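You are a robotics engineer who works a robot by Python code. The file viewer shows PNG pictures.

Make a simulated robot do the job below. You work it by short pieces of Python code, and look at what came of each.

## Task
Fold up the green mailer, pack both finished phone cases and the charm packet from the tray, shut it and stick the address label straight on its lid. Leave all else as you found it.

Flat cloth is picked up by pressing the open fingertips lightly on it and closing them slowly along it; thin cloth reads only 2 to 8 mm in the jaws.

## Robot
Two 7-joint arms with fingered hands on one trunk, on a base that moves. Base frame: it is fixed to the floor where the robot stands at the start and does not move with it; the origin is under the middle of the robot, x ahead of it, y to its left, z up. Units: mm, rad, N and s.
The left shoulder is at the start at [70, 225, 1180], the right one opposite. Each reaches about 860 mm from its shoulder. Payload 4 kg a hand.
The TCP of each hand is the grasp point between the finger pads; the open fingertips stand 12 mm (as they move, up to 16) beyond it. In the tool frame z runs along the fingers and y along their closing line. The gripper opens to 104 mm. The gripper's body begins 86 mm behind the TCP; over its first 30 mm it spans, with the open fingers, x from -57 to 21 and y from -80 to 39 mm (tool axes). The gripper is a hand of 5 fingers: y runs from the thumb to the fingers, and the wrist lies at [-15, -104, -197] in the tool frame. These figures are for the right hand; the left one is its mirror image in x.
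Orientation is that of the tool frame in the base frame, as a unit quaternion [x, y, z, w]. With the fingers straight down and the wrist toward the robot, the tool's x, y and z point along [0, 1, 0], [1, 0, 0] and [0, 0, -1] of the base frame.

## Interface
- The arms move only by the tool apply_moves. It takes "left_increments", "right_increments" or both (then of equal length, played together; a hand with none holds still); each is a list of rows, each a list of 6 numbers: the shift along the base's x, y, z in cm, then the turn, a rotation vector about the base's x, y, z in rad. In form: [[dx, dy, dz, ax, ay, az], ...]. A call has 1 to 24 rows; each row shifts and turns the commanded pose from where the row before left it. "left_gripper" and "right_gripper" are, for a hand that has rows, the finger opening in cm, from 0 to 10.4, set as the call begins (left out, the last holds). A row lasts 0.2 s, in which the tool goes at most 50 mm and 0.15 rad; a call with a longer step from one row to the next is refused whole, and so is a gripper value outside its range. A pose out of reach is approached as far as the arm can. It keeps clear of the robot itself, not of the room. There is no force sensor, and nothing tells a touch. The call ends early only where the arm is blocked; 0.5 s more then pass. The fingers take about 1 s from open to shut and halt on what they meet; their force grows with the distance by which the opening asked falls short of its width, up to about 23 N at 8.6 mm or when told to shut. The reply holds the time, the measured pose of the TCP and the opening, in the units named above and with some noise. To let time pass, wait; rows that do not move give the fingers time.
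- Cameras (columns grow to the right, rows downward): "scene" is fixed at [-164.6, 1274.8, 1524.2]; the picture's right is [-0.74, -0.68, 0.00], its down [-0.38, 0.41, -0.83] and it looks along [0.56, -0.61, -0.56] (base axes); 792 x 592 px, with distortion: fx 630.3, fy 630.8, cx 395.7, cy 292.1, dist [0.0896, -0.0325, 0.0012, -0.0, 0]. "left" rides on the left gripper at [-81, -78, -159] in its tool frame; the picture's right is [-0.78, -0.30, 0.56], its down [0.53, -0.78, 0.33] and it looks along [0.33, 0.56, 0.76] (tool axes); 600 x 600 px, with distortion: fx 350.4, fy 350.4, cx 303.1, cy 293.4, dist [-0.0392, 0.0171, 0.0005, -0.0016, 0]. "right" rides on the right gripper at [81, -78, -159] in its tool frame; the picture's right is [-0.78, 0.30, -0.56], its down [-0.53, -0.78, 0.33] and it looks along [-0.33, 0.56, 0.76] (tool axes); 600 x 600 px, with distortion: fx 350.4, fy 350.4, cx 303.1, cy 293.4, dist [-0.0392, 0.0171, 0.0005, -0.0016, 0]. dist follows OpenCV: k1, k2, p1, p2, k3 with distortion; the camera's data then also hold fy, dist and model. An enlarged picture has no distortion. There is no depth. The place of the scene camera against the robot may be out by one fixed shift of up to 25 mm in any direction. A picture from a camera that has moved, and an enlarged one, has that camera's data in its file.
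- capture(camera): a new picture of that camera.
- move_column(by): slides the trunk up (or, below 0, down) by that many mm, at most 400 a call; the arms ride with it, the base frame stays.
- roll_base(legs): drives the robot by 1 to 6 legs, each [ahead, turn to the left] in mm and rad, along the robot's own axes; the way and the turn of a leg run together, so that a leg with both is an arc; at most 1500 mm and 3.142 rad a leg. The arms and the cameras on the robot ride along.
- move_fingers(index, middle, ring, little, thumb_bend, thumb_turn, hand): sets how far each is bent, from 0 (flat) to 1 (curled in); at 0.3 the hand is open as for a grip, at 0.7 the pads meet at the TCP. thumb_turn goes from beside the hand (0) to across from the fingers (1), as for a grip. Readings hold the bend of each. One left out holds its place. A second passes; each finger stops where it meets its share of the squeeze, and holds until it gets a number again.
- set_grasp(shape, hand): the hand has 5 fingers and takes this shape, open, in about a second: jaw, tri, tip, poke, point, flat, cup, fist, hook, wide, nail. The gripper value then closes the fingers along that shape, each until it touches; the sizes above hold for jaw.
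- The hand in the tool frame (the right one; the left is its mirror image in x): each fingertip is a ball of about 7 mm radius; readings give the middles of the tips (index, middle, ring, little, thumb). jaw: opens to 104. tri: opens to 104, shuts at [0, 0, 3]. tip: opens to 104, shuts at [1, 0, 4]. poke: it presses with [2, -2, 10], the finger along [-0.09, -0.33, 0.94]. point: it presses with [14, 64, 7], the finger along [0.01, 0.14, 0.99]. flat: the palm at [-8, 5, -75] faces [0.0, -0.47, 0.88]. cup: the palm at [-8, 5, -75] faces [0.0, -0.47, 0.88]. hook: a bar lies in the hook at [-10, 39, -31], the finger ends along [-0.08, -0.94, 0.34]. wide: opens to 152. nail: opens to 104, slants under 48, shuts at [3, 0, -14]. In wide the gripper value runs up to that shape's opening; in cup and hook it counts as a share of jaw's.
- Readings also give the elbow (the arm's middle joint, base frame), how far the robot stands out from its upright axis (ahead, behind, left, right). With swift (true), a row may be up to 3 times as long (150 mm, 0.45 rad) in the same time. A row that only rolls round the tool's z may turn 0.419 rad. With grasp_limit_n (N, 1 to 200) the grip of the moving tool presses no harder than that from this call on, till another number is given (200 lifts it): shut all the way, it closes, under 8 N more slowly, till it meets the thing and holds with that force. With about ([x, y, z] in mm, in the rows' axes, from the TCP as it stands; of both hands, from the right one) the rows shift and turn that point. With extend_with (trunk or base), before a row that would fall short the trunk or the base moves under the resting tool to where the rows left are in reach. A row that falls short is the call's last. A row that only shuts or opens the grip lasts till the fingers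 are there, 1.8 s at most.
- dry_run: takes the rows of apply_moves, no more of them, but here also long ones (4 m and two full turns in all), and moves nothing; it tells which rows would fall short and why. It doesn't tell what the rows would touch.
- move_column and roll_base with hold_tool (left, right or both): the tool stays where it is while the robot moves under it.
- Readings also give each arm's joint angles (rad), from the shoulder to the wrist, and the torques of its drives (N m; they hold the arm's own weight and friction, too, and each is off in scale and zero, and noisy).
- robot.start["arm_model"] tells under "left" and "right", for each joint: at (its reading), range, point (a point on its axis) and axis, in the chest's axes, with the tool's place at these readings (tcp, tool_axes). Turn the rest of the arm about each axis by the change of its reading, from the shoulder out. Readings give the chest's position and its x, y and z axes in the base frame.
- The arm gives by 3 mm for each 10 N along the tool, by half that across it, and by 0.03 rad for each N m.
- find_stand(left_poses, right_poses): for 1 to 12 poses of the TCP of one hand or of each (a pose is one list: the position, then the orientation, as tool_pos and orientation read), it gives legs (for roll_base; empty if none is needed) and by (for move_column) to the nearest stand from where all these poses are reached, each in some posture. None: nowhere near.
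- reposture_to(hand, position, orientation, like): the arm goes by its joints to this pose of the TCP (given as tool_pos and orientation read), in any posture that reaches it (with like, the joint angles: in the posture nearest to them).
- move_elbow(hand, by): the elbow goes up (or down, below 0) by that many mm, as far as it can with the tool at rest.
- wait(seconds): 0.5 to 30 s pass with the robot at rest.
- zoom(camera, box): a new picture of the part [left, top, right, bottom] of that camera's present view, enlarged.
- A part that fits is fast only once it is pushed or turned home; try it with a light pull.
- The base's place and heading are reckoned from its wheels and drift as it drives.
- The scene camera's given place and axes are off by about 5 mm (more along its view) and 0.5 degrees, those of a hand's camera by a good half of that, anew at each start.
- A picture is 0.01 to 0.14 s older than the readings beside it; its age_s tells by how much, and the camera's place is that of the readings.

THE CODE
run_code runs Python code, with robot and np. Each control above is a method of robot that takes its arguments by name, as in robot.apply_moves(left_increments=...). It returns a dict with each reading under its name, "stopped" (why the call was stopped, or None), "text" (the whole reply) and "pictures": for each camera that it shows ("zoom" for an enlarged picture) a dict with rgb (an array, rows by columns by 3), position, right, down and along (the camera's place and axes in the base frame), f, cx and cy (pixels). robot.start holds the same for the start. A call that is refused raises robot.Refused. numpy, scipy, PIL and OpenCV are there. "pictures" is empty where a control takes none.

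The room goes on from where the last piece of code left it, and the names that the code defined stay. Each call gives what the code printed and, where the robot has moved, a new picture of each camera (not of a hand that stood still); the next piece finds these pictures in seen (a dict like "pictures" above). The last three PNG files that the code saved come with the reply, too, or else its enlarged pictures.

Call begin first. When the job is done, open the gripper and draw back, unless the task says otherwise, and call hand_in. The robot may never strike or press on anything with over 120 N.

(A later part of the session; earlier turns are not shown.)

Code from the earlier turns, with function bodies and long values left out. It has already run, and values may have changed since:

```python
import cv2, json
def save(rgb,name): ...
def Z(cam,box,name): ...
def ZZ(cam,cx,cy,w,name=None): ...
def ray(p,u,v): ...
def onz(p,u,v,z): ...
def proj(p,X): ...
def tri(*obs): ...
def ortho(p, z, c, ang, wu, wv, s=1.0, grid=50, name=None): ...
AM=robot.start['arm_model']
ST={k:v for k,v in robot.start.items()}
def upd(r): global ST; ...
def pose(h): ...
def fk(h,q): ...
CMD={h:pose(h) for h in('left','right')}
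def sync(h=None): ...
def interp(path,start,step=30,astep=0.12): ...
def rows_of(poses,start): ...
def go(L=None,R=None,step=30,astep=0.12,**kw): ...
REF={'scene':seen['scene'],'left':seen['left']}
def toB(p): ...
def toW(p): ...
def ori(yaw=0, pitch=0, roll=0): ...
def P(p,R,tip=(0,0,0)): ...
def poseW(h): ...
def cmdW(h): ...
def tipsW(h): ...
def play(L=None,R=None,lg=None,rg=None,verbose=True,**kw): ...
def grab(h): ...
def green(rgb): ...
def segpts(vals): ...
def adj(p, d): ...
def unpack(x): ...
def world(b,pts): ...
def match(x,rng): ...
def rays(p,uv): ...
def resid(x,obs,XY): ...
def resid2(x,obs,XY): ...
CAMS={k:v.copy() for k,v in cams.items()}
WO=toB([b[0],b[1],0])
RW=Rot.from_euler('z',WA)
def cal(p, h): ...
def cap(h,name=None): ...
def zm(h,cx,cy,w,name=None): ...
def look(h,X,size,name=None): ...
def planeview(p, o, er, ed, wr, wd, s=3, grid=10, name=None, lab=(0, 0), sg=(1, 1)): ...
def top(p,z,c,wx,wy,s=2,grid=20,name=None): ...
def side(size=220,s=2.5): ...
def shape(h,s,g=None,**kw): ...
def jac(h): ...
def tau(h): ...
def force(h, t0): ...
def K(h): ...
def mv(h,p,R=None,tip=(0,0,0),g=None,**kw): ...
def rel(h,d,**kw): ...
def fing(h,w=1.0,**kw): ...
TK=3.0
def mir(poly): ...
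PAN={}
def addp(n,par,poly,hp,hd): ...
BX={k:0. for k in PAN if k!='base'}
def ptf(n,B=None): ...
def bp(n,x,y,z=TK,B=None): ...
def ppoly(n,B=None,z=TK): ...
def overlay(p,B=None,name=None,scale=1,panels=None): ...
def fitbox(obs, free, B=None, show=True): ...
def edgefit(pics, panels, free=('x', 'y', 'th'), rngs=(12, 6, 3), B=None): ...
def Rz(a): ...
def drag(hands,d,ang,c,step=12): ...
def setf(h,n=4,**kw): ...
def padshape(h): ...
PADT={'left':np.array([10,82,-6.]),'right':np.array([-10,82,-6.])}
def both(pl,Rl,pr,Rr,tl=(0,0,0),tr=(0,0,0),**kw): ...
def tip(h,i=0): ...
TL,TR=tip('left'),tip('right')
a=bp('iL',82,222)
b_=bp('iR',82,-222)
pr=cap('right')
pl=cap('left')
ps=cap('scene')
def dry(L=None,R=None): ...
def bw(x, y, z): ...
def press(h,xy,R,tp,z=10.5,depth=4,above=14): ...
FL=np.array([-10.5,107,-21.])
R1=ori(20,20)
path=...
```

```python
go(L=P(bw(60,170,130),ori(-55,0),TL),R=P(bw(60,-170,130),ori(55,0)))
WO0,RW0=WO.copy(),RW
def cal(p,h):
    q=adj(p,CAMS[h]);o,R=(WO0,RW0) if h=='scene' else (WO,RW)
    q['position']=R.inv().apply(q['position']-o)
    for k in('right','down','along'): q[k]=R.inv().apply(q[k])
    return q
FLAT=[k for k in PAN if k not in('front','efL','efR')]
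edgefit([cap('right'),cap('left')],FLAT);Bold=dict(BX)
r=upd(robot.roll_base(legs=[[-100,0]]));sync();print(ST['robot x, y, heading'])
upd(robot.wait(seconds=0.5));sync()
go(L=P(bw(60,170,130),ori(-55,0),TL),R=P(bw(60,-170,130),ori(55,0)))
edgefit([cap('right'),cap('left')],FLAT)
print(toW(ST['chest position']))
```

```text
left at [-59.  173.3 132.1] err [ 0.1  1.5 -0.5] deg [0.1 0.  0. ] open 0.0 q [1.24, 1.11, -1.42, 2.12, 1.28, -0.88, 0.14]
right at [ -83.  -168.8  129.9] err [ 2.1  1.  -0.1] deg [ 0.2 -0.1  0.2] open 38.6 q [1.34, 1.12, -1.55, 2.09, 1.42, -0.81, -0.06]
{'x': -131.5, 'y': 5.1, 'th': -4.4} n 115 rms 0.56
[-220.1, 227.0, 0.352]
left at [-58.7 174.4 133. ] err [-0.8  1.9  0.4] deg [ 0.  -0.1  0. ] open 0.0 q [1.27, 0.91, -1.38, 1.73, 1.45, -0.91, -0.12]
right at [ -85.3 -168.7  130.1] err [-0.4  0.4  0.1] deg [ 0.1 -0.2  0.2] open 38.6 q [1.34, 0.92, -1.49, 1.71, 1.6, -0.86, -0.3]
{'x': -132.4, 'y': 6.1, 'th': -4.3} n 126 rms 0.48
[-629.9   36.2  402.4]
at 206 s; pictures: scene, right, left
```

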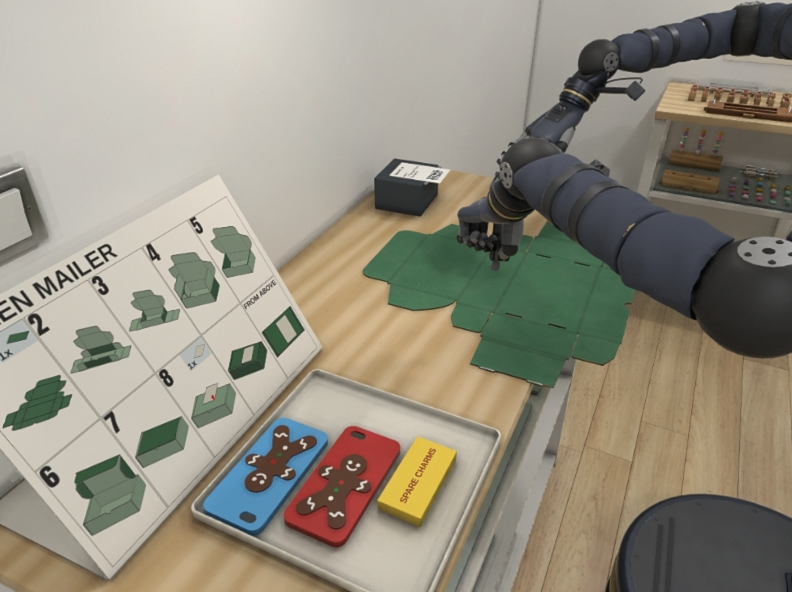

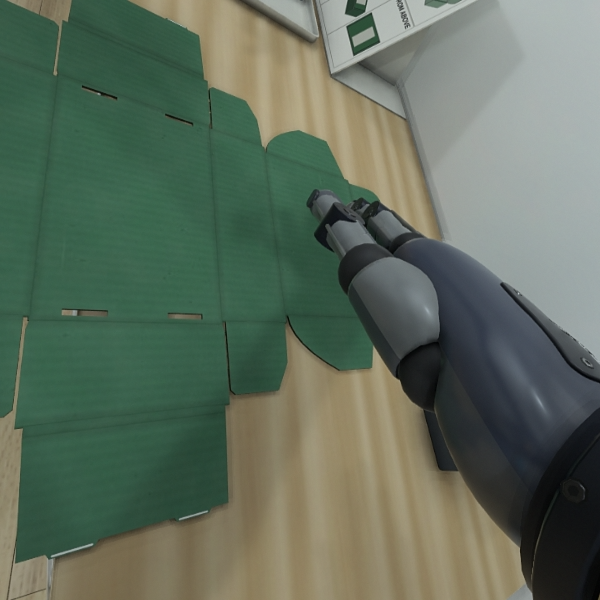

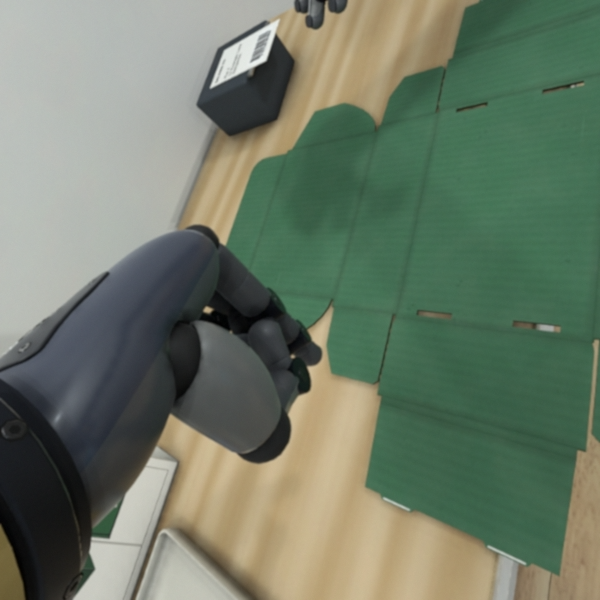

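```python
WO=WO+RW.apply([-0.9,1.0,0]);BX.update(x=-131.5,y=5.1,th=-4.35)
mv('left',bw(15,40,100),ori(-80,15),TL)
press('left',bw(15,40,0),ori(-80,15),TL)
R1=ori(15,20)
path=[P(bw(-175,-200,70),ori(35,15),FL),P(bw(-175,-60,20),R1,FL),P(bw(-175,-60,-18),R1,FL),P(bw(-120,-60,-18),R1,FL)]
dry(R=path)
go(R=path)
def arcF(a,r=50,y=-60):
    a=np.radians(a);return bw(-68.5-r*np.cos(a)-8.8*np.sin(a),y,2+r*np.sin(a)-8.8*np.cos(a))
t0=tau('right')
play(R=[P(arcF(a),R1,FL) for a in range(-8,61,4)]);print(force('right',t0))
BX['front']=60;pl=cap('left');overlay(pl,name='a.png');
```

```text
left at [-112.2   46.2  103.4] err [-0.1 -0.2  1.3] deg [0.1 0.1 0.2] open 0.0 q [1.08, 0.74, -1.33, 1.73, 1.67, -0.72, -0.61]
press left [-116.6   45.8    8.9] [-1.1  3.4  6.9]
['every row is in reach']
right at [-351.4  -59.9  -74.4] err [-2.8 -0.2 -0.1] deg [-0.2  0.  -0.2] open 38.6 q [0.52, 0.73, -1.96, 2.14, -0.77, -1.36, 1.75]
right at [-331.9  -60.8  -17. ] err [-2.1  0.3 -1.6] deg [-0.   0.5 -0.2] open 38.6 q [0.6, 0.78, -1.9, 2.33, -0.65, -1.41, 1.62]
[-4.2  2.1 -6.3]
at 219 s; pictures: scene, right, left, a.png
```

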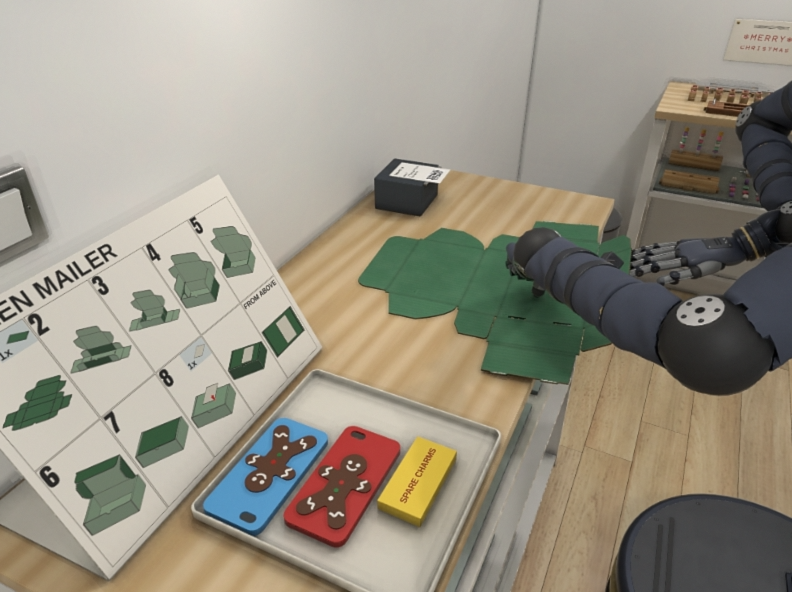

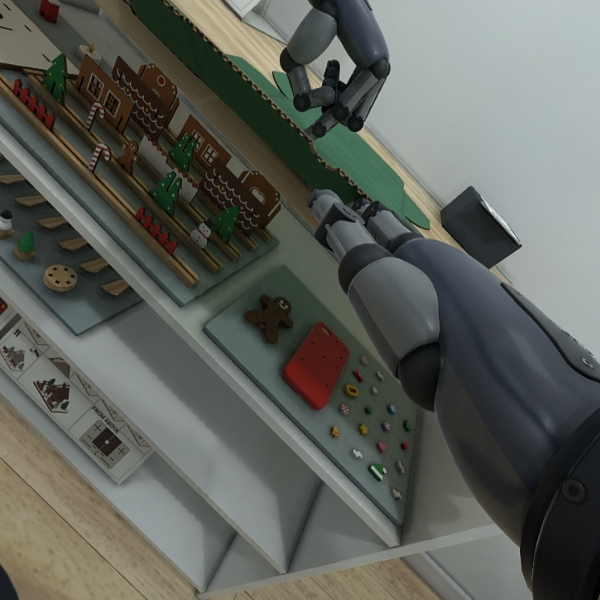

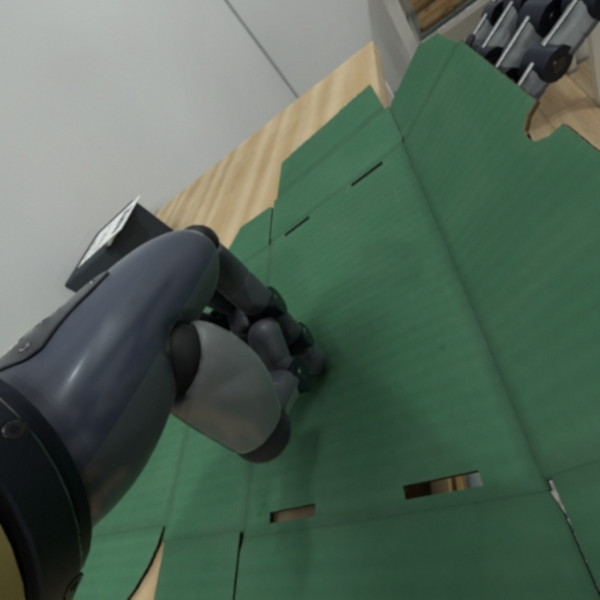

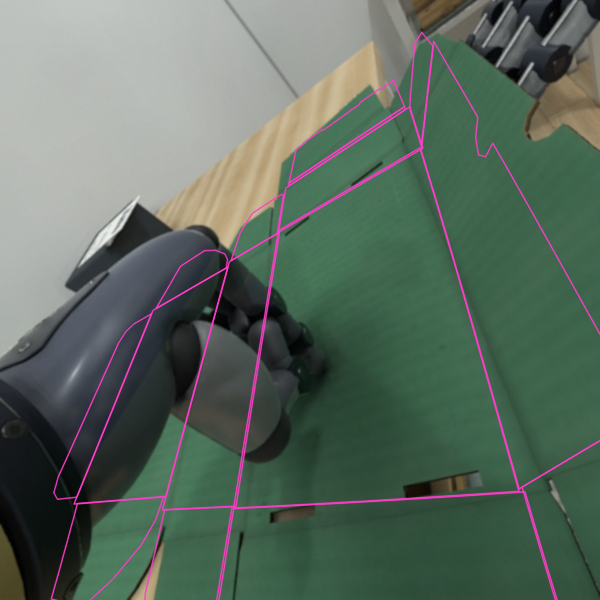

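```python
pl0=pl
obs=lambda p:[(p,'base',(-68.5,110.5),(549,481)),(p,'base',(68.5,-110.5),(271,249)),(p,'iR',(-63,-253.3),(371,86)),(p,'iR',(63,-253.3),(282,162)),(p,'front',(-136.5,10.5),(565,125)),(p,'front',(-136.5,-10.5),(535,100))]
fitbox(obs(pl0),['x','y','th','front'])
rel('right',[-45,0,-25],step=10)
upd(robot.wait(seconds=1))
pl=cap('left');ps=cap('scene')
edgefit([pl,ps],FLAT);BX['front']=15
overlay(pl,name='a.png');
```

```text
{'x': -135.1, 'y': 9.5, 'th': 1.0, 'front': 38.8} res [4.8 7.2 6.1 0.8 2.5 3.9]
right at [-377.8  -60.1  -39.8] err [-3.   0.9  0.6] deg [-0.1 -0.1 -0.3] open 38.5 q [0.48, 0.76, -1.98, 2.28, -0.82, -1.45, 1.67]
{'x': -134.0, 'y': 16.3, 'th': -1.4} n 35 rms 0.17
at 222 s; pictures: scene, right, left, a.png
```

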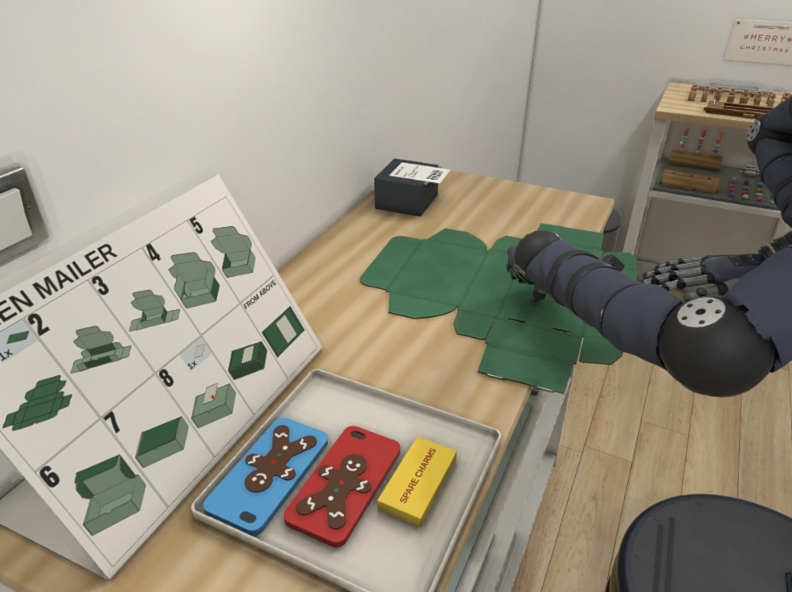

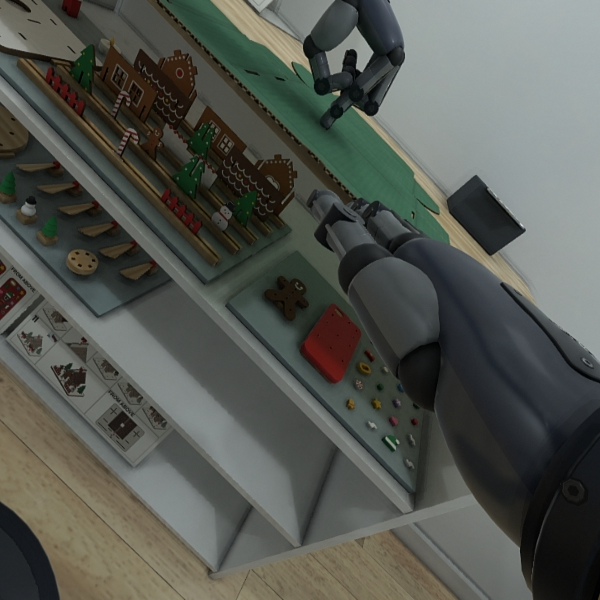

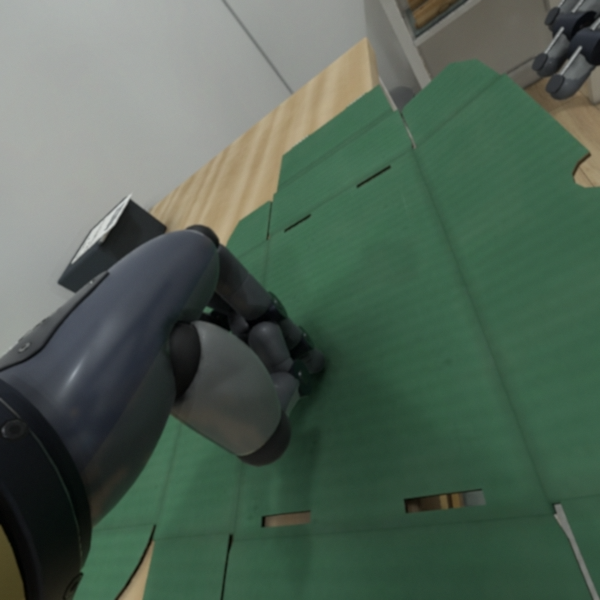

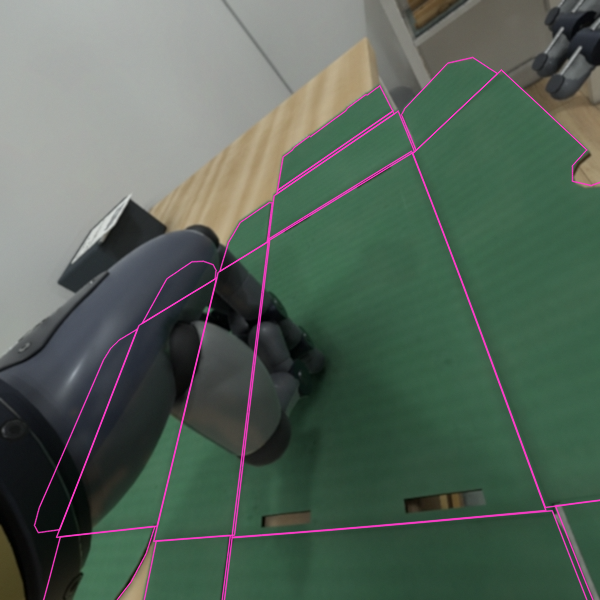

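```python
rel('left',[0,0,60])
shape('left','jaw',104)
pl=cap('left');ps=cap('scene');edgefit([pl,ps],FLAT)
def oriB(yaw=0,pitch=0,roll=0): return Rz(BX['th'])*ori(yaw,pitch,roll)
mv('left',bw(-14,5,40),oriB(-90,0))
press('left',bw(-14,5,0),oriB(-90,0),(0,0,0),z=14.5,depth=9)
print(tipsW('left'))
R1=oriB(12,20)
go(R=[P(bw(-175,-25,-10),R1,FL),P(bw(-120,-25,-10),R1,FL)])
play(R=[P(arcF(a,y=-25),R1,FL) for a in range(-2,91,4)])
BX['front']=90;pl=cap('left');overlay(pl,name='a.png');
```

```text
left at [-112.3   48.    69.9] err [-0.3  1.6  1.3] deg [ 0.1 -0.   0.2] open 0.0 q [1.03, 0.73, -1.35, 1.69, 1.67, -0.67, -0.67]
{'x': -134.0, 'y': 15.9, 'th': -1.3} n 58 rms 0.52
left at [-147.7   21.5   41. ] err [0.2 0.3 1. ] deg [-0.1 -0.3  0.1] open 104.0 q [1.15, 0.57, -1.51, 1.66, 1.54, -0.87, -0.58]
press left [-155.5  -37.8   10. ] [1.7 0.5 9.8]
[[-155.5  -37.8   10. ]
 [-138.4  -38.4   10.6]
 [-122.4  -39.1   13.7]
 [-106.7  -36.    33.5]
 [-147.    80.2   10. ]]
right at [-349.8  -12.8  -65.4] err [-1.6  0.5  0.9] deg [-0.1 -0.   0.1] open 38.5 q [0.46, 0.56, -1.89, 2.11, -0.72, -1.51, 1.67]
right at [-308.4  -13.7   -4.5] err [-2.9  0.6 -0.2] deg [-0.1 -0.3  0.1] open 38.5 q [0.57, 0.58, -1.79, 2.27, -0.56, -1.55, 1.53]
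at 237 s; pictures: scene, right, left, a.png
```

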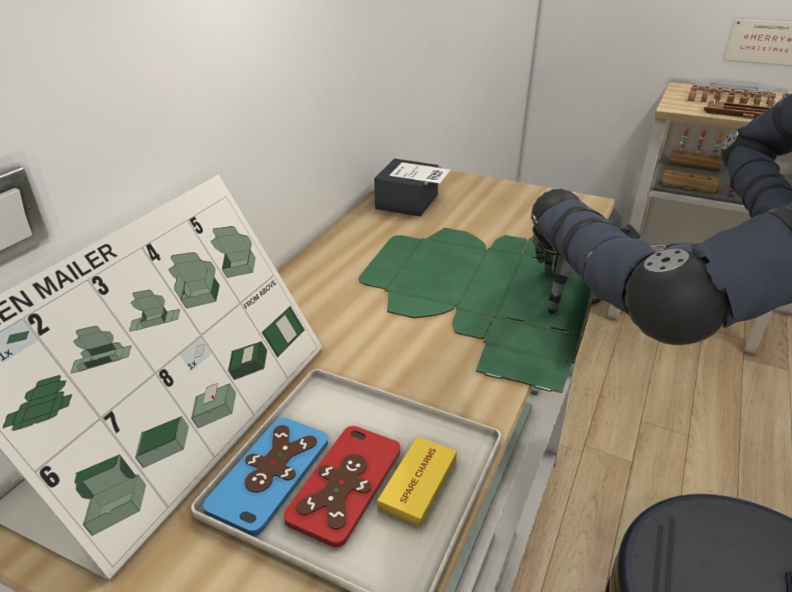

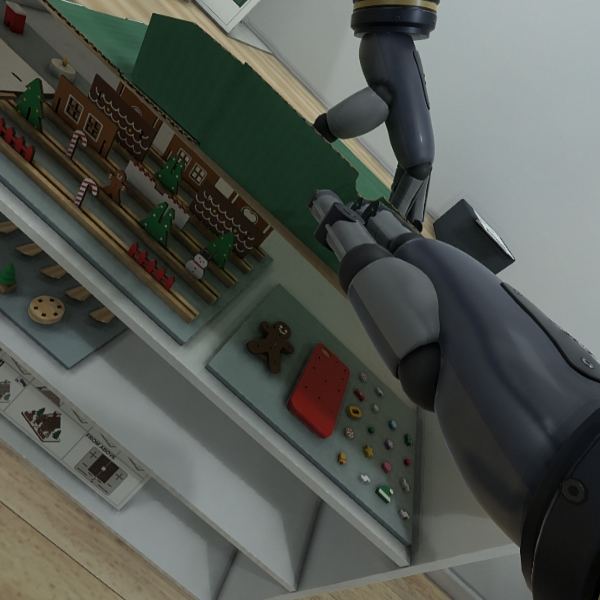

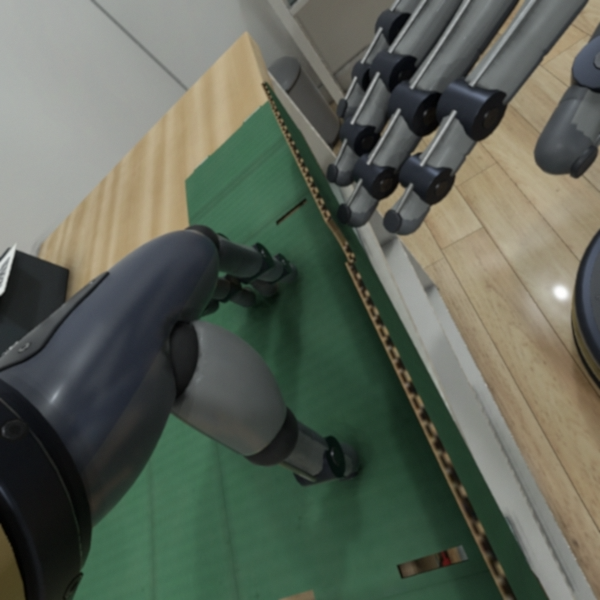

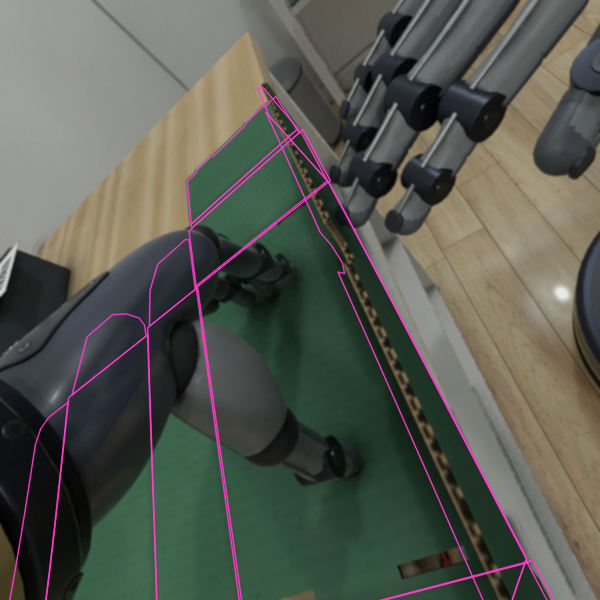

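```python
def ang_from(p,n,xy,uv,z=TK/2):
    B=dict(BX);fitbox([(p,n,(*xy,z),uv)],[n],B);return B[n]
ang_from(pl,'front',(-136.5,10.5),(350,263))
play(R=[P(arcF(a,y=-25),R1,FL) for a in range(85,30,-6)])
p1=cap('left');upd(robot.wait(seconds=8));p2=cap('left')
BX['front']=60
save(np.hstack([overlay(p1,panels=['front','base']),overlay(p2,panels=['front','base'])]),'a.png')
```

```text
{'front': 85.4} res [0.2]
right at [-346.6  -12.6  -36.2] err [-2.5  0.7 -0.1] deg [-0.2 -0.1 -0.1] open 38.5 q [0.48, 0.57, -1.87, 2.2, -0.69, -1.56, 1.6]
at 251 s; pictures: scene, right, a.png
```

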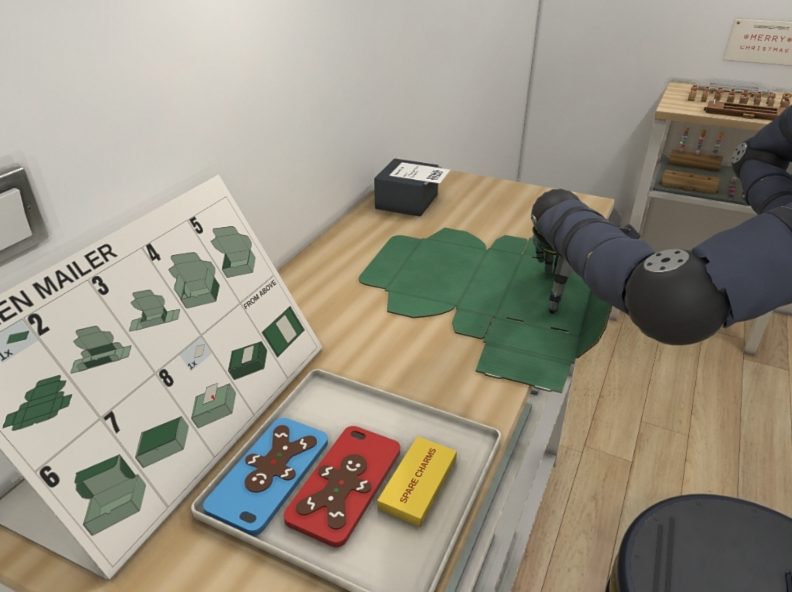

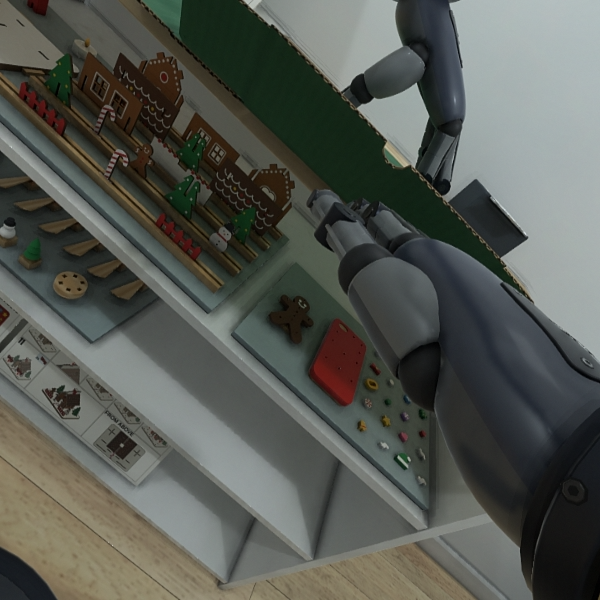

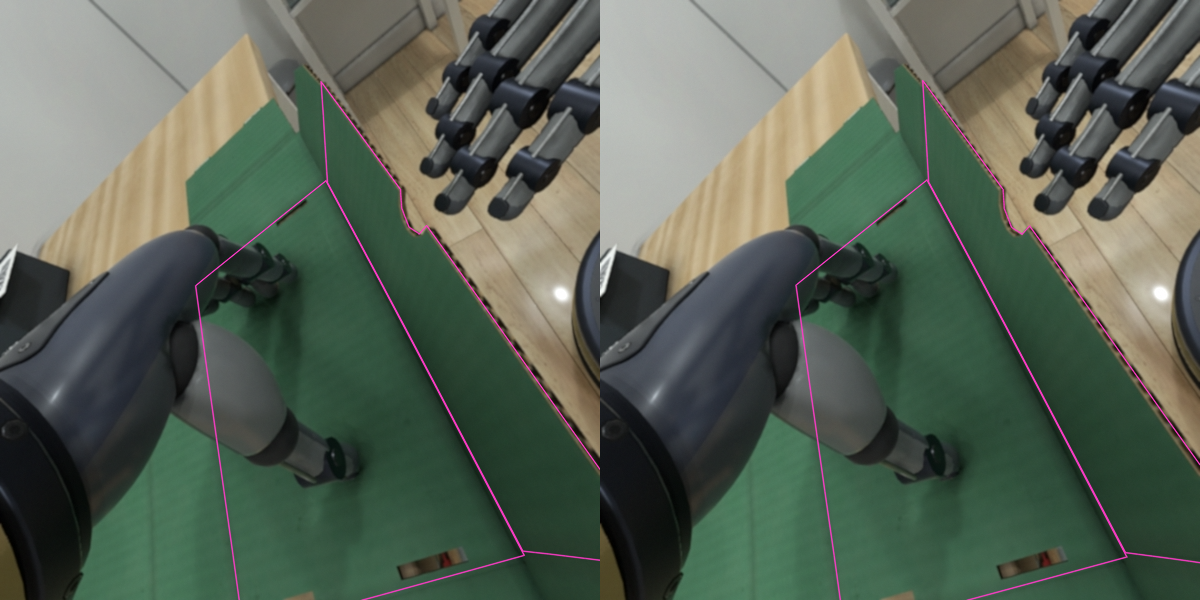

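```python
from scipy.optimize import brentq
MCP=np.array([[7,29,-79],[-10,34,-77],[-27,27,-78],[-43,17,-82.]])
LEN=np.array([[45.5,26,16.5],[48,28,16.5],[45,26.5,16.5],[38,22,16.]])
CMC=np.array([6,-27,-97.]);TLN=np.array([46,34,22.])
def chain(base,tp,L,bulge,cpl):
    d=tp-base;D=np.linalg.norm(d);e=d/D;n=bulge-e*(bulge@e);n/=np.linalg.norm(n)
    f=lambda a:np.abs(L[0]+L[1]*np.exp(1j*a)+L[2]*np.exp(1j*a*(1+cpl)))
    a=0 if D>=L.sum() else (brentq(lambda a:f(a)-D,0,2.0) if f(2.0)<D else 2.0)
    z=np.cumsum([0,L[0],L[1]*np.exp(1j*a),L[2]*np.exp(1j*a*(1+cpl))]);z=z/z[-1]*D
    return base+z.real[:,None]*e-z.imag[:,None]*n
def handmodel(h,tips=None,tcpl=None):
    tips=np.array(ST[h+'_fingertips'] if tips is None else tips,float).copy()
    if h=='left': tips[:,0]*=-1
    S=[];N=[]
    def seg(a,b,r0,r1,nm,st=7):
        n=max(2,int(np.linalg.norm(np.array(b)-a)/st)+1)
        for t in np.linspace(0,1,n): S.append([*(np.array(a)+(np.array(b)-a)*t),r0+(r1-r0)*t]);N.append(nm)
    for i,nm in enumerate(['idx','mid','rng','lit']):
        d=tips[i]-MCP[i];J=chain(MCP[i],tips[i],LEN[i],np.array([0,d[2],-d[1]]),0.75)
        seg(J[0],J[1],9.5,8.5,nm+'1');seg(J[1],J[2],8.5,7.7,nm+'2');seg(J[2],J[3],7.5,7.3,nm+'3',5)
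        w=np.array([-15+(MCP[i,0]+18)*0.5,-50,-118]);seg(w,MCP[i],16,11,'palm',10)
    d=tips[4]-CMC;bl=np.array([0.3,-d[2],d[1]])/80*np.array([80,1,1]);bl=np.array([0.25,-0.8,0.55]) if np.linalg.norm(d)<98 else np.array([0.3,-1,0.3])
    J=chain(CMC,tips[4],TLN,bl,tcpl or 1.6)
    seg(J[0],J[1],16,12,'th1');seg(J[1],J[2],10,9,'th2');seg(J[2],J[3],8,7.5,'th3',5)
    seg([-15,-68,-149],[-15,-85,-172],31,31,'wrist',10);S.append([-15,-104,-197,42]);N.append('wrist')
    S.append([86,-86,-171,24]);N.append('cam');seg([15,-78,-162],[75,-88,-175],8,8,'arm',12)
    S=np.array(S)
    if h=='left': S[:,0]*=-1
    return S,np.array(N)
def handW(h,pw=None,M=None):
    S,N=M or handmodel(h);p,R=pw or poseW(h);return np.c_[R.apply(S[:,:3])+p,S[:,3]],N
def pdist(X,n,B=None):
    R,t=ptf(n,B);q=(X-t)@R;poly=PAN[n]['poly'];a=poly;b_=np.roll(poly,-1,0);e=b_-a
    w=q[:,None,:2]-a[None];tt=np.clip((w*e).sum(-1)/(e*e).sum(-1),0,1);d2=np.linalg.norm(w-tt[...,None]*e,axis=-1).min(1)
    cond=((a[None,:,1]>q[:,None,1])!=(b_[None,:,1]>q[:,None,1]))&(q[:,None,0]<a[None,:,0]+(q[:,None,1]-a[None,:,1])*e[None,:,0]/np.where(e[:,1]==0,1e-9,e[:,1])[None])
    d2[cond.sum(1)%2==1]=0
    return np.hypot(d2,np.maximum(np.abs(q[:,2]-TK/2)-TK/2,0))
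RC=Rz(-5.9)
def boxd(X,c,half,R=RC):
    q=np.abs(R.inv().apply(X-np.array(c,float)))-np.array(half,float);return np.linalg.norm(np.maximum(q,0),axis=1)+np.minimum(q.max(1),0)
OBST={'table':(RC.apply([-168.6+255,130,0])+[0,0,-15],[255,560,15.3]),'disp':([212,-237,36],[62,52,38]),'stand':([300,470,110],[90,200,115]),'tray':([35,485,8],[160,135,12])}
def clear(h,pw=None,B=None,M=None,thr=6,other=True,skip=()):
    S,N=handW(h,pw,M);out={}
    for n in PAN:
        if n in skip: continue
        d=pdist(S[:,:3],n,B)-S[:,3];i=d.argmin()
        if d[i]<thr: out[n]=(str(N[i]),round(float(d[i]),1))
    for n,(c,hf) in OBST.items():
        d=boxd(S[:,:3],c,hf)-S[:,3];i=d.argmin()
        if d[i]<thr and n not in skip: out[n]=(str(N[i]),round(float(d[i]),1))
    if other is not False:
        S2,N2=handW('left' if h=='right' else 'right') if other is True else other
        D=np.linalg.norm(S[:,None,:3]-S2[None,:,:3],axis=-1)-S[:,None,3]-S2[None,:,3];i,j=np.unravel_index(D.argmin(),D.shape)
        if D[i,j]<thr+15: out['other']=(str(N[i]),str(N2[j]),round(float(D[i,j]),1))
    return out
def PW(p,R,tp=(0,0,0)): return (np.array(p,float)-R.apply(np.array(tp,float)),R)
def drawhand(im,p,SN,col=(0,255,255)):
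    S,N=SN;d=(S[:,:3]-p['position'])@p['along'];uv=proj(p,S[:,:3])
    for (u,v),r,dd in zip(uv,S[:,3],d):
        if dd>60 and abs(u)<2000 and abs(v)<2000: cv2.circle(im,(int(u),int(v)),int(r*p['f']/dd),col,1,cv2.LINE_AA)
    return im
pr=cap('right');ps=look('scene',[-150,-80,100],600)
save(drawhand(pr['rgb'].copy(),pr,handW('left')),'a.png')
save(drawhand(drawhand(ps['rgb'].copy(),ps,handW('left')),ps,handW('right')),'b.png')
print(clear('left'),clear('right'))
pl=REF['labL'];pa=cal(REF['lab'],'scene')
print([onz(pa,*uv,0.3) for uv in[(165,403),(433,448),(531,323)]])
ps=cal(REF['scene'],'scene');print('tray',[onz(ps,*uv,14) for uv in[(315,369),(500,430),(191,508)]],'stand',onz(ps,322,352,0),onz(ps,108,578,0))
```

```text
{'base': ('mid3', -1.0), 'table': ('mid3', 2.2)} {}
[array([ 276.9, -189.4,    0.3]), array([ 170.3, -188.5,    0.3]), array([ 167. , -303.8,    0.3])]
tray [array([157.7, 355.6,  14. ]), array([-122.4,  382.1,   14. ]), array([184.9, 617.9,  14. ])] stand [173.1 301.5   0. ] [223.3 709.4   0. ]
at 254 s; pictures: a.png, b.png
```

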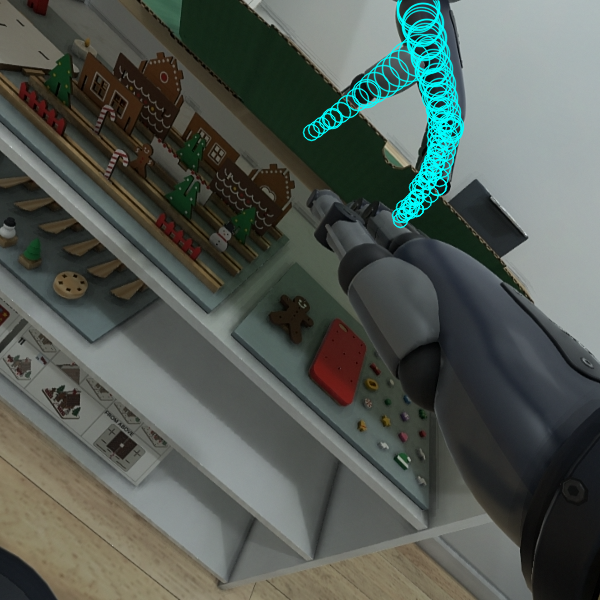

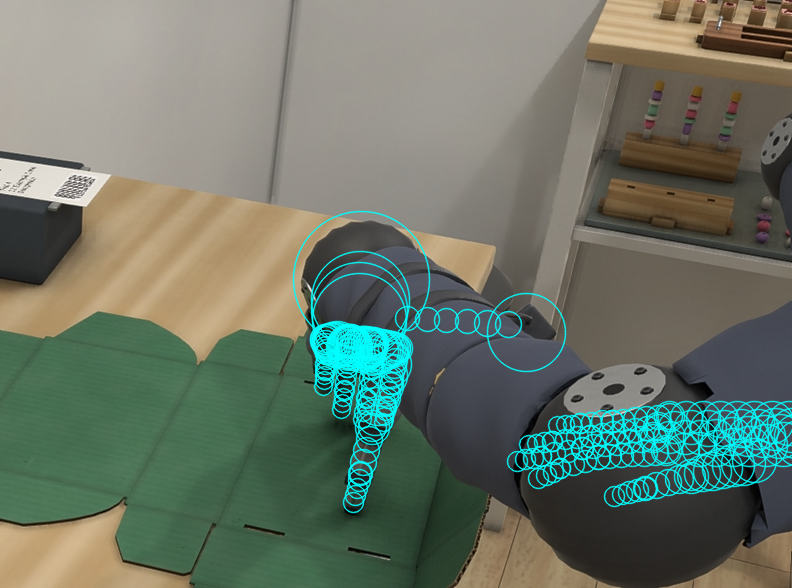

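```python
OBST['disp']=([212,-247,37],[68,60,39]);OBST['stand']=([290,505,110],[100,205,115]);OBST['tray']=([35,500,8],[145,135,12])
go(R=[P(bw(-185,-60,60),oriB(20,15),FL),P(bw(-150,-250,110),oriB(45,10),FL),P(bw(200,-185,60),oriB(60,15),FL)])
R2=oriB(60,15)
print(clear('right',PW(bw(205,-180,12),R2,FL)))
mv('right',bw(205,-180,12),R2,FL,step=15)
rel('left',[0,0,110])
shape('left','flat');setf('left',index=0,middle=0,ring=0,little=0)
FLL=tip('left',1)
RL=oriB(-15,25)
go(L=[P(bw(-60,50,140),RL,FLL),P(bw(-72,50,80),RL,FLL)])
print(clear('left',thr=15))
```

```text
TEXT: ['right hand out of reach, approached as far as the arm can: row 5 (row 5: joint 4 at its end (1 is at the shoulder); short by 26.0 mm and 0.052 rad)']
right short by [-362.8  196.2   -8.2]
Traceback (most recent call last):
  File "code39", line 3, in <module>
    go(R=[P(bw(-185,-60,60),oriB(20,15),FL),P(bw(-150,-250,110),oriB(45,10),FL),P(bw(200,-185,60),oriB(60,15),FL)])
    ~~^^^^^^^^^^^^^^^^^^^^^^^^^^^^^^^^^^^^^^^^^^^^^^^^^^^^^^^^^^^^^^^^^^^^^^^^^^^^^^^^^^^^^^^^^^^^^^^^^^^^^^^^^^^^^
  File "code8", line 45, in go
    return play(f(L,'left'),f(R,'right'),**kw)
  File "code13", line 37, in play
    raise RuntimeError('move fell short/stopped')
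RuntimeError: move fell short/stopped
at 258 s; pictures: scene, right
```

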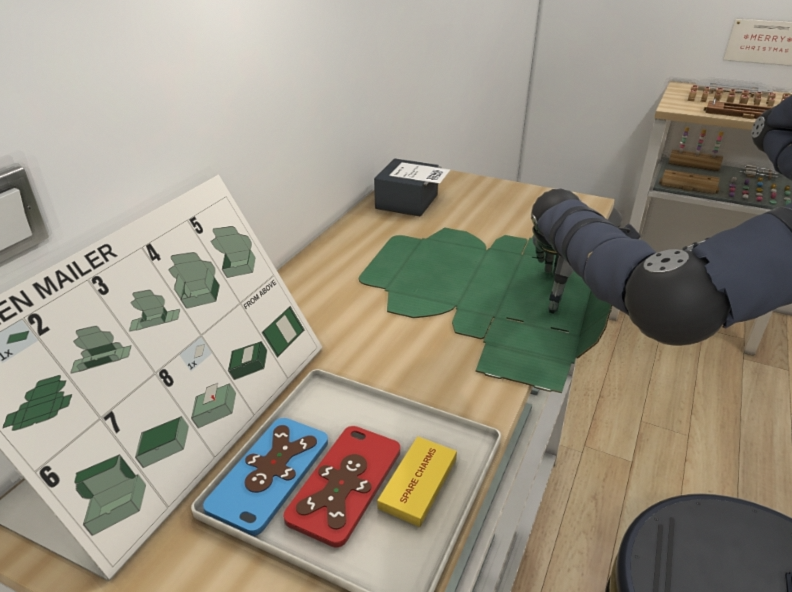

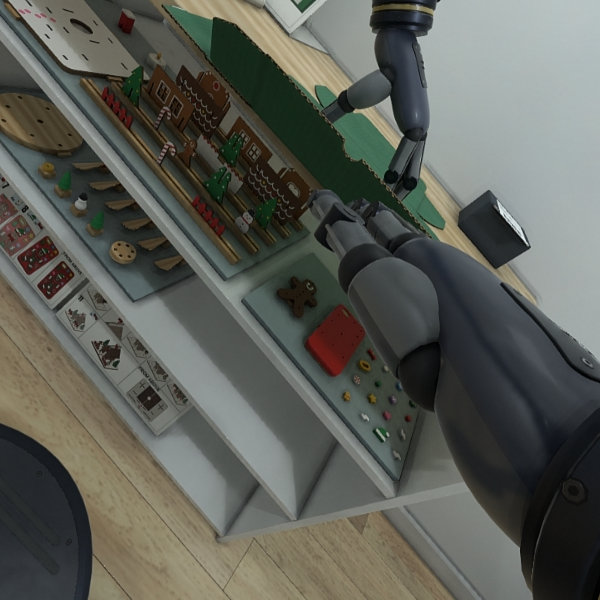

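```python
def shoulder(h): return toW(np.array(ST['chest position'])+np.array(ST['chest axes']).T@np.array(AM[h]['point'][1]))
def wdist(h,pw): return np.linalg.norm(pw[0]+pw[1].apply([15 if h=='left' else -15,-104,-197])-shoulder(h))
for q4 in(2.513,0.035):
    q=np.array(ST['right_joint angles']);q[3]=q4;pts=fk('right',q)[2];print(np.linalg.norm(pts[5]-pts[1]))
def b2w(ps): return (toW(ps[0]),RW.inv()*ps[1])
def check(h,poses,thr=4,skip=(),other=True,B=None):
    M=handmodel(h);worst={};ds=[]
    oth=handW('left' if h=='right' else 'right') if other is True else other
    for i,ps in enumerate(poses):
        pw=b2w(ps);ds.append(wdist(h,pw))
        for k,v in clear(h,pw,B,M,thr,oth,skip).items():
            if k not in worst or v[-1]<worst[k][-1]: worst[k]=(i,)+v
    return worst,(round(min(ds)),round(max(ds)))
def sgo(h,path,step=30,thr=4,skip=(),force_=False,**kw):
    path=path if isinstance(path,list) else [path]
    fine=interp(path,CMD[h],10,0.06);w,(d0,d1)=check(h,fine[1:] or fine,thr,skip)
    if (w or d0<225 or d1>630) and not force_:
        print('NOT MOVED',h,w,'of',len(fine),'wrist dist',d0,d1);raise RuntimeError('check')
    poses=interp(path,CMD[h],step)
    sub=poses if len(poses)<=24 else [poses[int(i)] for i in np.linspace(0,len(poses)-1,24)]
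    t=robot.dry_run(**{h+'_increments':rows_of(sub,CMD[h])})['text']
    if 'every row is in reach' not in t: print(t.split('\n')[0]);raise RuntimeError('reach')
    return play(**{K(h):poses},**kw)
R2=oriB(60,15)
sgo('right',[P(bw(-175,-260,40),oriB(35,20),FL),P(bw(-100,-280,80),oriB(50,15),FL),P(bw(205,-185,50),R2,FL)])
sgo('right',P(bw(205,-180,12),R2,FL),step=15,thr=2)
rel('left',[0,0,110])
shape('left','flat');setf('left',index=0,middle=0,ring=0,little=0)
FLL=tip('left',1)
RL=oriB(-15,25)
sgo('left',[P(bw(-60,50,120),RL,FLL),P(bw(-72,50,80),RL,FLL)])
print(clear('left',thr=15))
```

```text
236.68001371001117
640.6646447907754
right hand would fall short: row 13, 14, 15, 16, 17, 18, 19, 20, 21, 22, 23, 24 (row 13: joint 1, 2, 7 at its end (1 is at the shoulder); short by 10.0 mm and 0.017 rad; another posture of the arm reaches the last pose; with extend_with the robot looks for a place from which the rows are in reach)
Traceback (most recent call last):
  File "code40", line 26, in <module>
    sgo('right',[P(bw(-175,-260,40),oriB(35,20),FL),P(bw(-100,-280,80),oriB(50,15),FL),P(bw(205,-185,50),R2,FL)])
    ~~~^^^^^^^^^^^^^^^^^^^^^^^^^^^^^^^^^^^^^^^^^^^^^^^^^^^^^^^^^^^^^^^^^^^^^^^^^^^^^^^^^^^^^^^^^^^^^^^^^^^^^^^^^^
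  File "code40", line 23, in sgo
    if 'every row is in reach' not in t: print(t.split('\n')[0]);raise RuntimeError('reach')
                                                                 ^^^^^^^^^^^^^^^^^^^^^^^^^^^
RuntimeError: reach
at 260 s; pictures: scene
```

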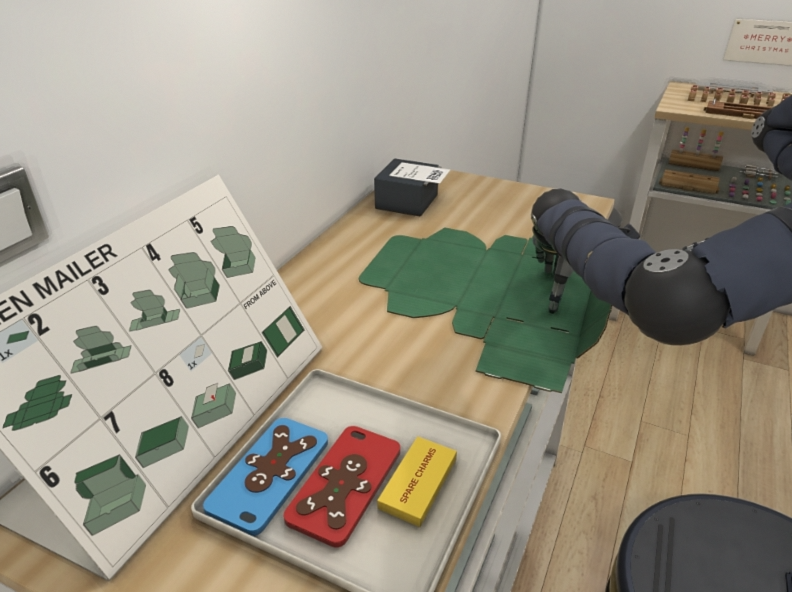

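```python
def sgo(h,path,step=30,thr=4,skip=(),force_=False,**kw):
    path=path if isinstance(path,list) else [path]
    fine=interp(path,CMD[h],10,0.06);w,(d0,d1)=check(h,fine[1:] or fine,thr,skip)
    if (w or d0<236 or d1>638) and not force_:
        print('NOT MOVED',h,w,'of',len(fine),'wrist dist',d0,d1);raise RuntimeError('check')
    poses=interp(path,CMD[h],step)
    sub=poses if len(poses)<=24 else [poses[int(i)] for i in np.linspace(0,len(poses)-1,24)]
    t=robot.dry_run(**{h+'_increments':rows_of(sub,CMD[h])})['text']
    if 'every row is in reach' not in t: print(t.split('\n')[0]);raise RuntimeError('reach')
    return play(**{K(h):poses},**kw)
sgo('right',[P(bw(-175,-260,35),oriB(35,15),FL),P(bw(-100,-280,35),oriB(40,-15),FL),P(bw(100,-230,35),oriB(60,-15),FL),P(bw(205,-185,40),R2,FL)])
sgo('right',P(bw(205,-180,12),R2,FL),step=15,thr=2)
rel('left',[0,0,110])
shape('left','flat');setf('left',index=0,middle=0,ring=0,little=0)
FLL=tip('left',1)
RL=oriB(-15,25)
sgo('left',[P(bw(30,50,90),oriB(-50,-10),FLL),P(bw(-30,50,80),oriB(-15,-5),FLL),P(bw(-72,50,80),RL,FLL)])
print(clear('left',thr=15))
```

```text
NOT MOVED right {} of 70 wrist dist 232 600
Traceback (most recent call last):
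  File "code41", line 12, in <module>
    sgo('right',[P(bw(-175,-260,35),oriB(35,15),FL),P(bw(-100,-280,35),oriB(40,-15),FL),P(bw(100,-230,35),oriB(60,-15),FL),P(bw(205,-185,40),R2,FL)])
    ~~~^^^^^^^^^^^^^^^^^^^^^^^^^^^^^^^^^^^^^^^^^^^^^^^^^^^^^^^^^^^^^^^^^^^^^^^^^^^^^^^^^^^^^^^^^^^^^^^^^^^^^^^^^^^^^^^^^^^^^^^^^^^^^^^^^^^^^^^^^^^^^^
  File "code41", line 6, in sgo
    print('NOT MOVED',h,w,'of',len(fine),'wrist dist',d0,d1);raise RuntimeError('check')
                                                             ^^^^^^^^^^^^^^^^^^^^^^^^^^^
RuntimeError: check
at 260 s; pictures: none, as the robot has not moved
```

```python
sgo('right',[P(bw(-175,-60,15),oriB(20,20),FL),P(bw(-175,-300,15),oriB(35,15),FL),P(bw(-100,-320,30),oriB(40,0),FL),P(bw(0,-290,35),oriB(45,-15),FL),P(bw(100,-230,35),oriB(60,-15),FL),P(bw(205,-185,40),R2,FL)])
sgo('right',P(bw(205,-180,12),R2,FL),step=15,thr=2)
rel('left',[0,0,110])
shape('left','flat');setf('left',index=0,middle=0,ring=0,little=0)
FLL=tip('left',1)
RL=oriB(-15,25)
sgo('left',[P(bw(30,50,80),oriB(-50,-5),FLL),P(bw(-30,50,80),oriB(-15,5),FLL),P(bw(-72,50,80),RL,FLL)])
print(clear('left',thr=15))
```

```text
right hand would fall short: row 21, 22, 23, 24 (row 21: joint 1, 2 at its end (1 is at the shoulder); short by 27.0 mm and 0.105 rad; another posture of the arm reaches the last pose; with extend_with the robot looks for a place from which the rows are in reach)
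Traceback (most recent call last):
  File "code42", line 2, in <module>
    sgo('right',[P(bw(-175,-60,15),oriB(20,20),FL),P(bw(-175,-300,15),oriB(35,15),FL),P(bw(-100,-320,30),oriB(40,0),FL),P(bw(0,-290,35),oriB(45,-15),FL),P(bw(100,-230,35),oriB(60,-15),FL),P(bw(205,-185,40),R2,FL)])
    ~~~^^^^^^^^^^^^^^^^^^^^^^^^^^^^^^^^^^^^^^^^^^^^^^^^^^^^^^^^^^^^^^^^^^^^^^^^^^^^^^^^^^^^^^^^^^^^^^^^^^^^^^^^^^^^^^^^^^^^^^^^^^^^^^^^^^^^^^^^^^^^^^^^^^^^^^^^^^^^^^^^^^^^^^^^^^^^^^^^^^^^^^^^^^^^^^^^^^^^^^^^^^^^^^^
  File "code41", line 10, in sgo
    if 'every row is in reach' not in t: print(t.split('\n')[0]);raise RuntimeError('reach')
                                                                 ^^^^^^^^^^^^^^^^^^^^^^^^^^^
RuntimeError: reach
at 263 s; pictures: scene
```

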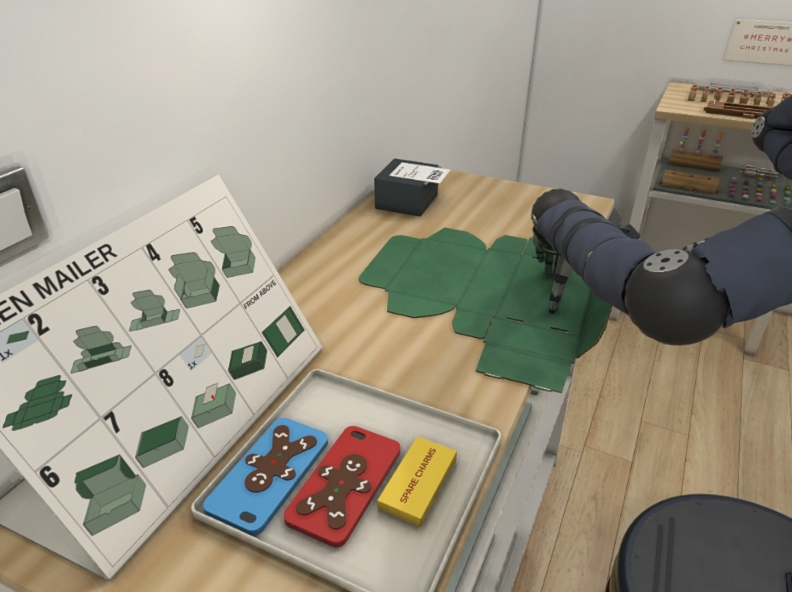

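```python
rel('left',[0,0,60])
def column(by,hold=None):
    r=upd(robot.move_column(by=by,hold_tool=hold) if hold else robot.move_column(by=by));upd(robot.wait(seconds=0.5));sync();print('chest',toW(ST['chest position']),poseW('left')[0],poseW('right')[0])
column(100)
print(tipsW('right')[1])
sgo('right',[P(bw(-60,-180,110),oriB(35,10),FL),P(bw(60,-200,90),oriB(50,-5),FL)])
column(-100,'both')
sgo('right',[P(bw(205,-185,50),R2,FL)])
sgo('right',P(bw(205,-180,12),R2,FL),step=15,thr=2)
shape('left','flat');setf('left',index=0,middle=0,ring=0,little=0)
FLL=tip('left',1)
RL=oriB(-15,25)
sgo('left',[P(bw(30,50,90),oriB(-50,0),FLL),P(bw(-30,50,80),oriB(-15,10),FLL),P(bw(-72,50,80),RL,FLL)])
print(clear('left',thr=15))
```

```text
left at [-147.9   22.2   66.1] err [-0.1  1.   0.6] deg [ 0.2 -0.2  0.3] open 103.9 q [1.19, 0.58, -1.49, 1.69, 1.55, -0.91, -0.54]
chest [-627.2   35.1  499. ] [-148.3   22.7  167.4] [-417.4  -61.3  112.4]
[-321.9  -39.3  158.1]
NOT MOVED right {} of 35 wrist dist 234 448
Traceback (most recent call last):
  File "code43", line 7, in <module>
    sgo('right',[P(bw(-60,-180,110),oriB(35,10),FL),P(bw(60,-200,90),oriB(50,-5),FL)])
    ~~~^^^^^^^^^^^^^^^^^^^^^^^^^^^^^^^^^^^^^^^^^^^^^^^^^^^^^^^^^^^^^^^^^^^^^^^^^^^^^^^
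  File "code41", line 6, in sgo
    print('NOT MOVED',h,w,'of',len(fine),'wrist dist',d0,d1);raise RuntimeError('check')
                                                             ^^^^^^^^^^^^^^^^^^^^^^^^^^^
RuntimeError: check
at 268 s; pictures: scene, right, left
```

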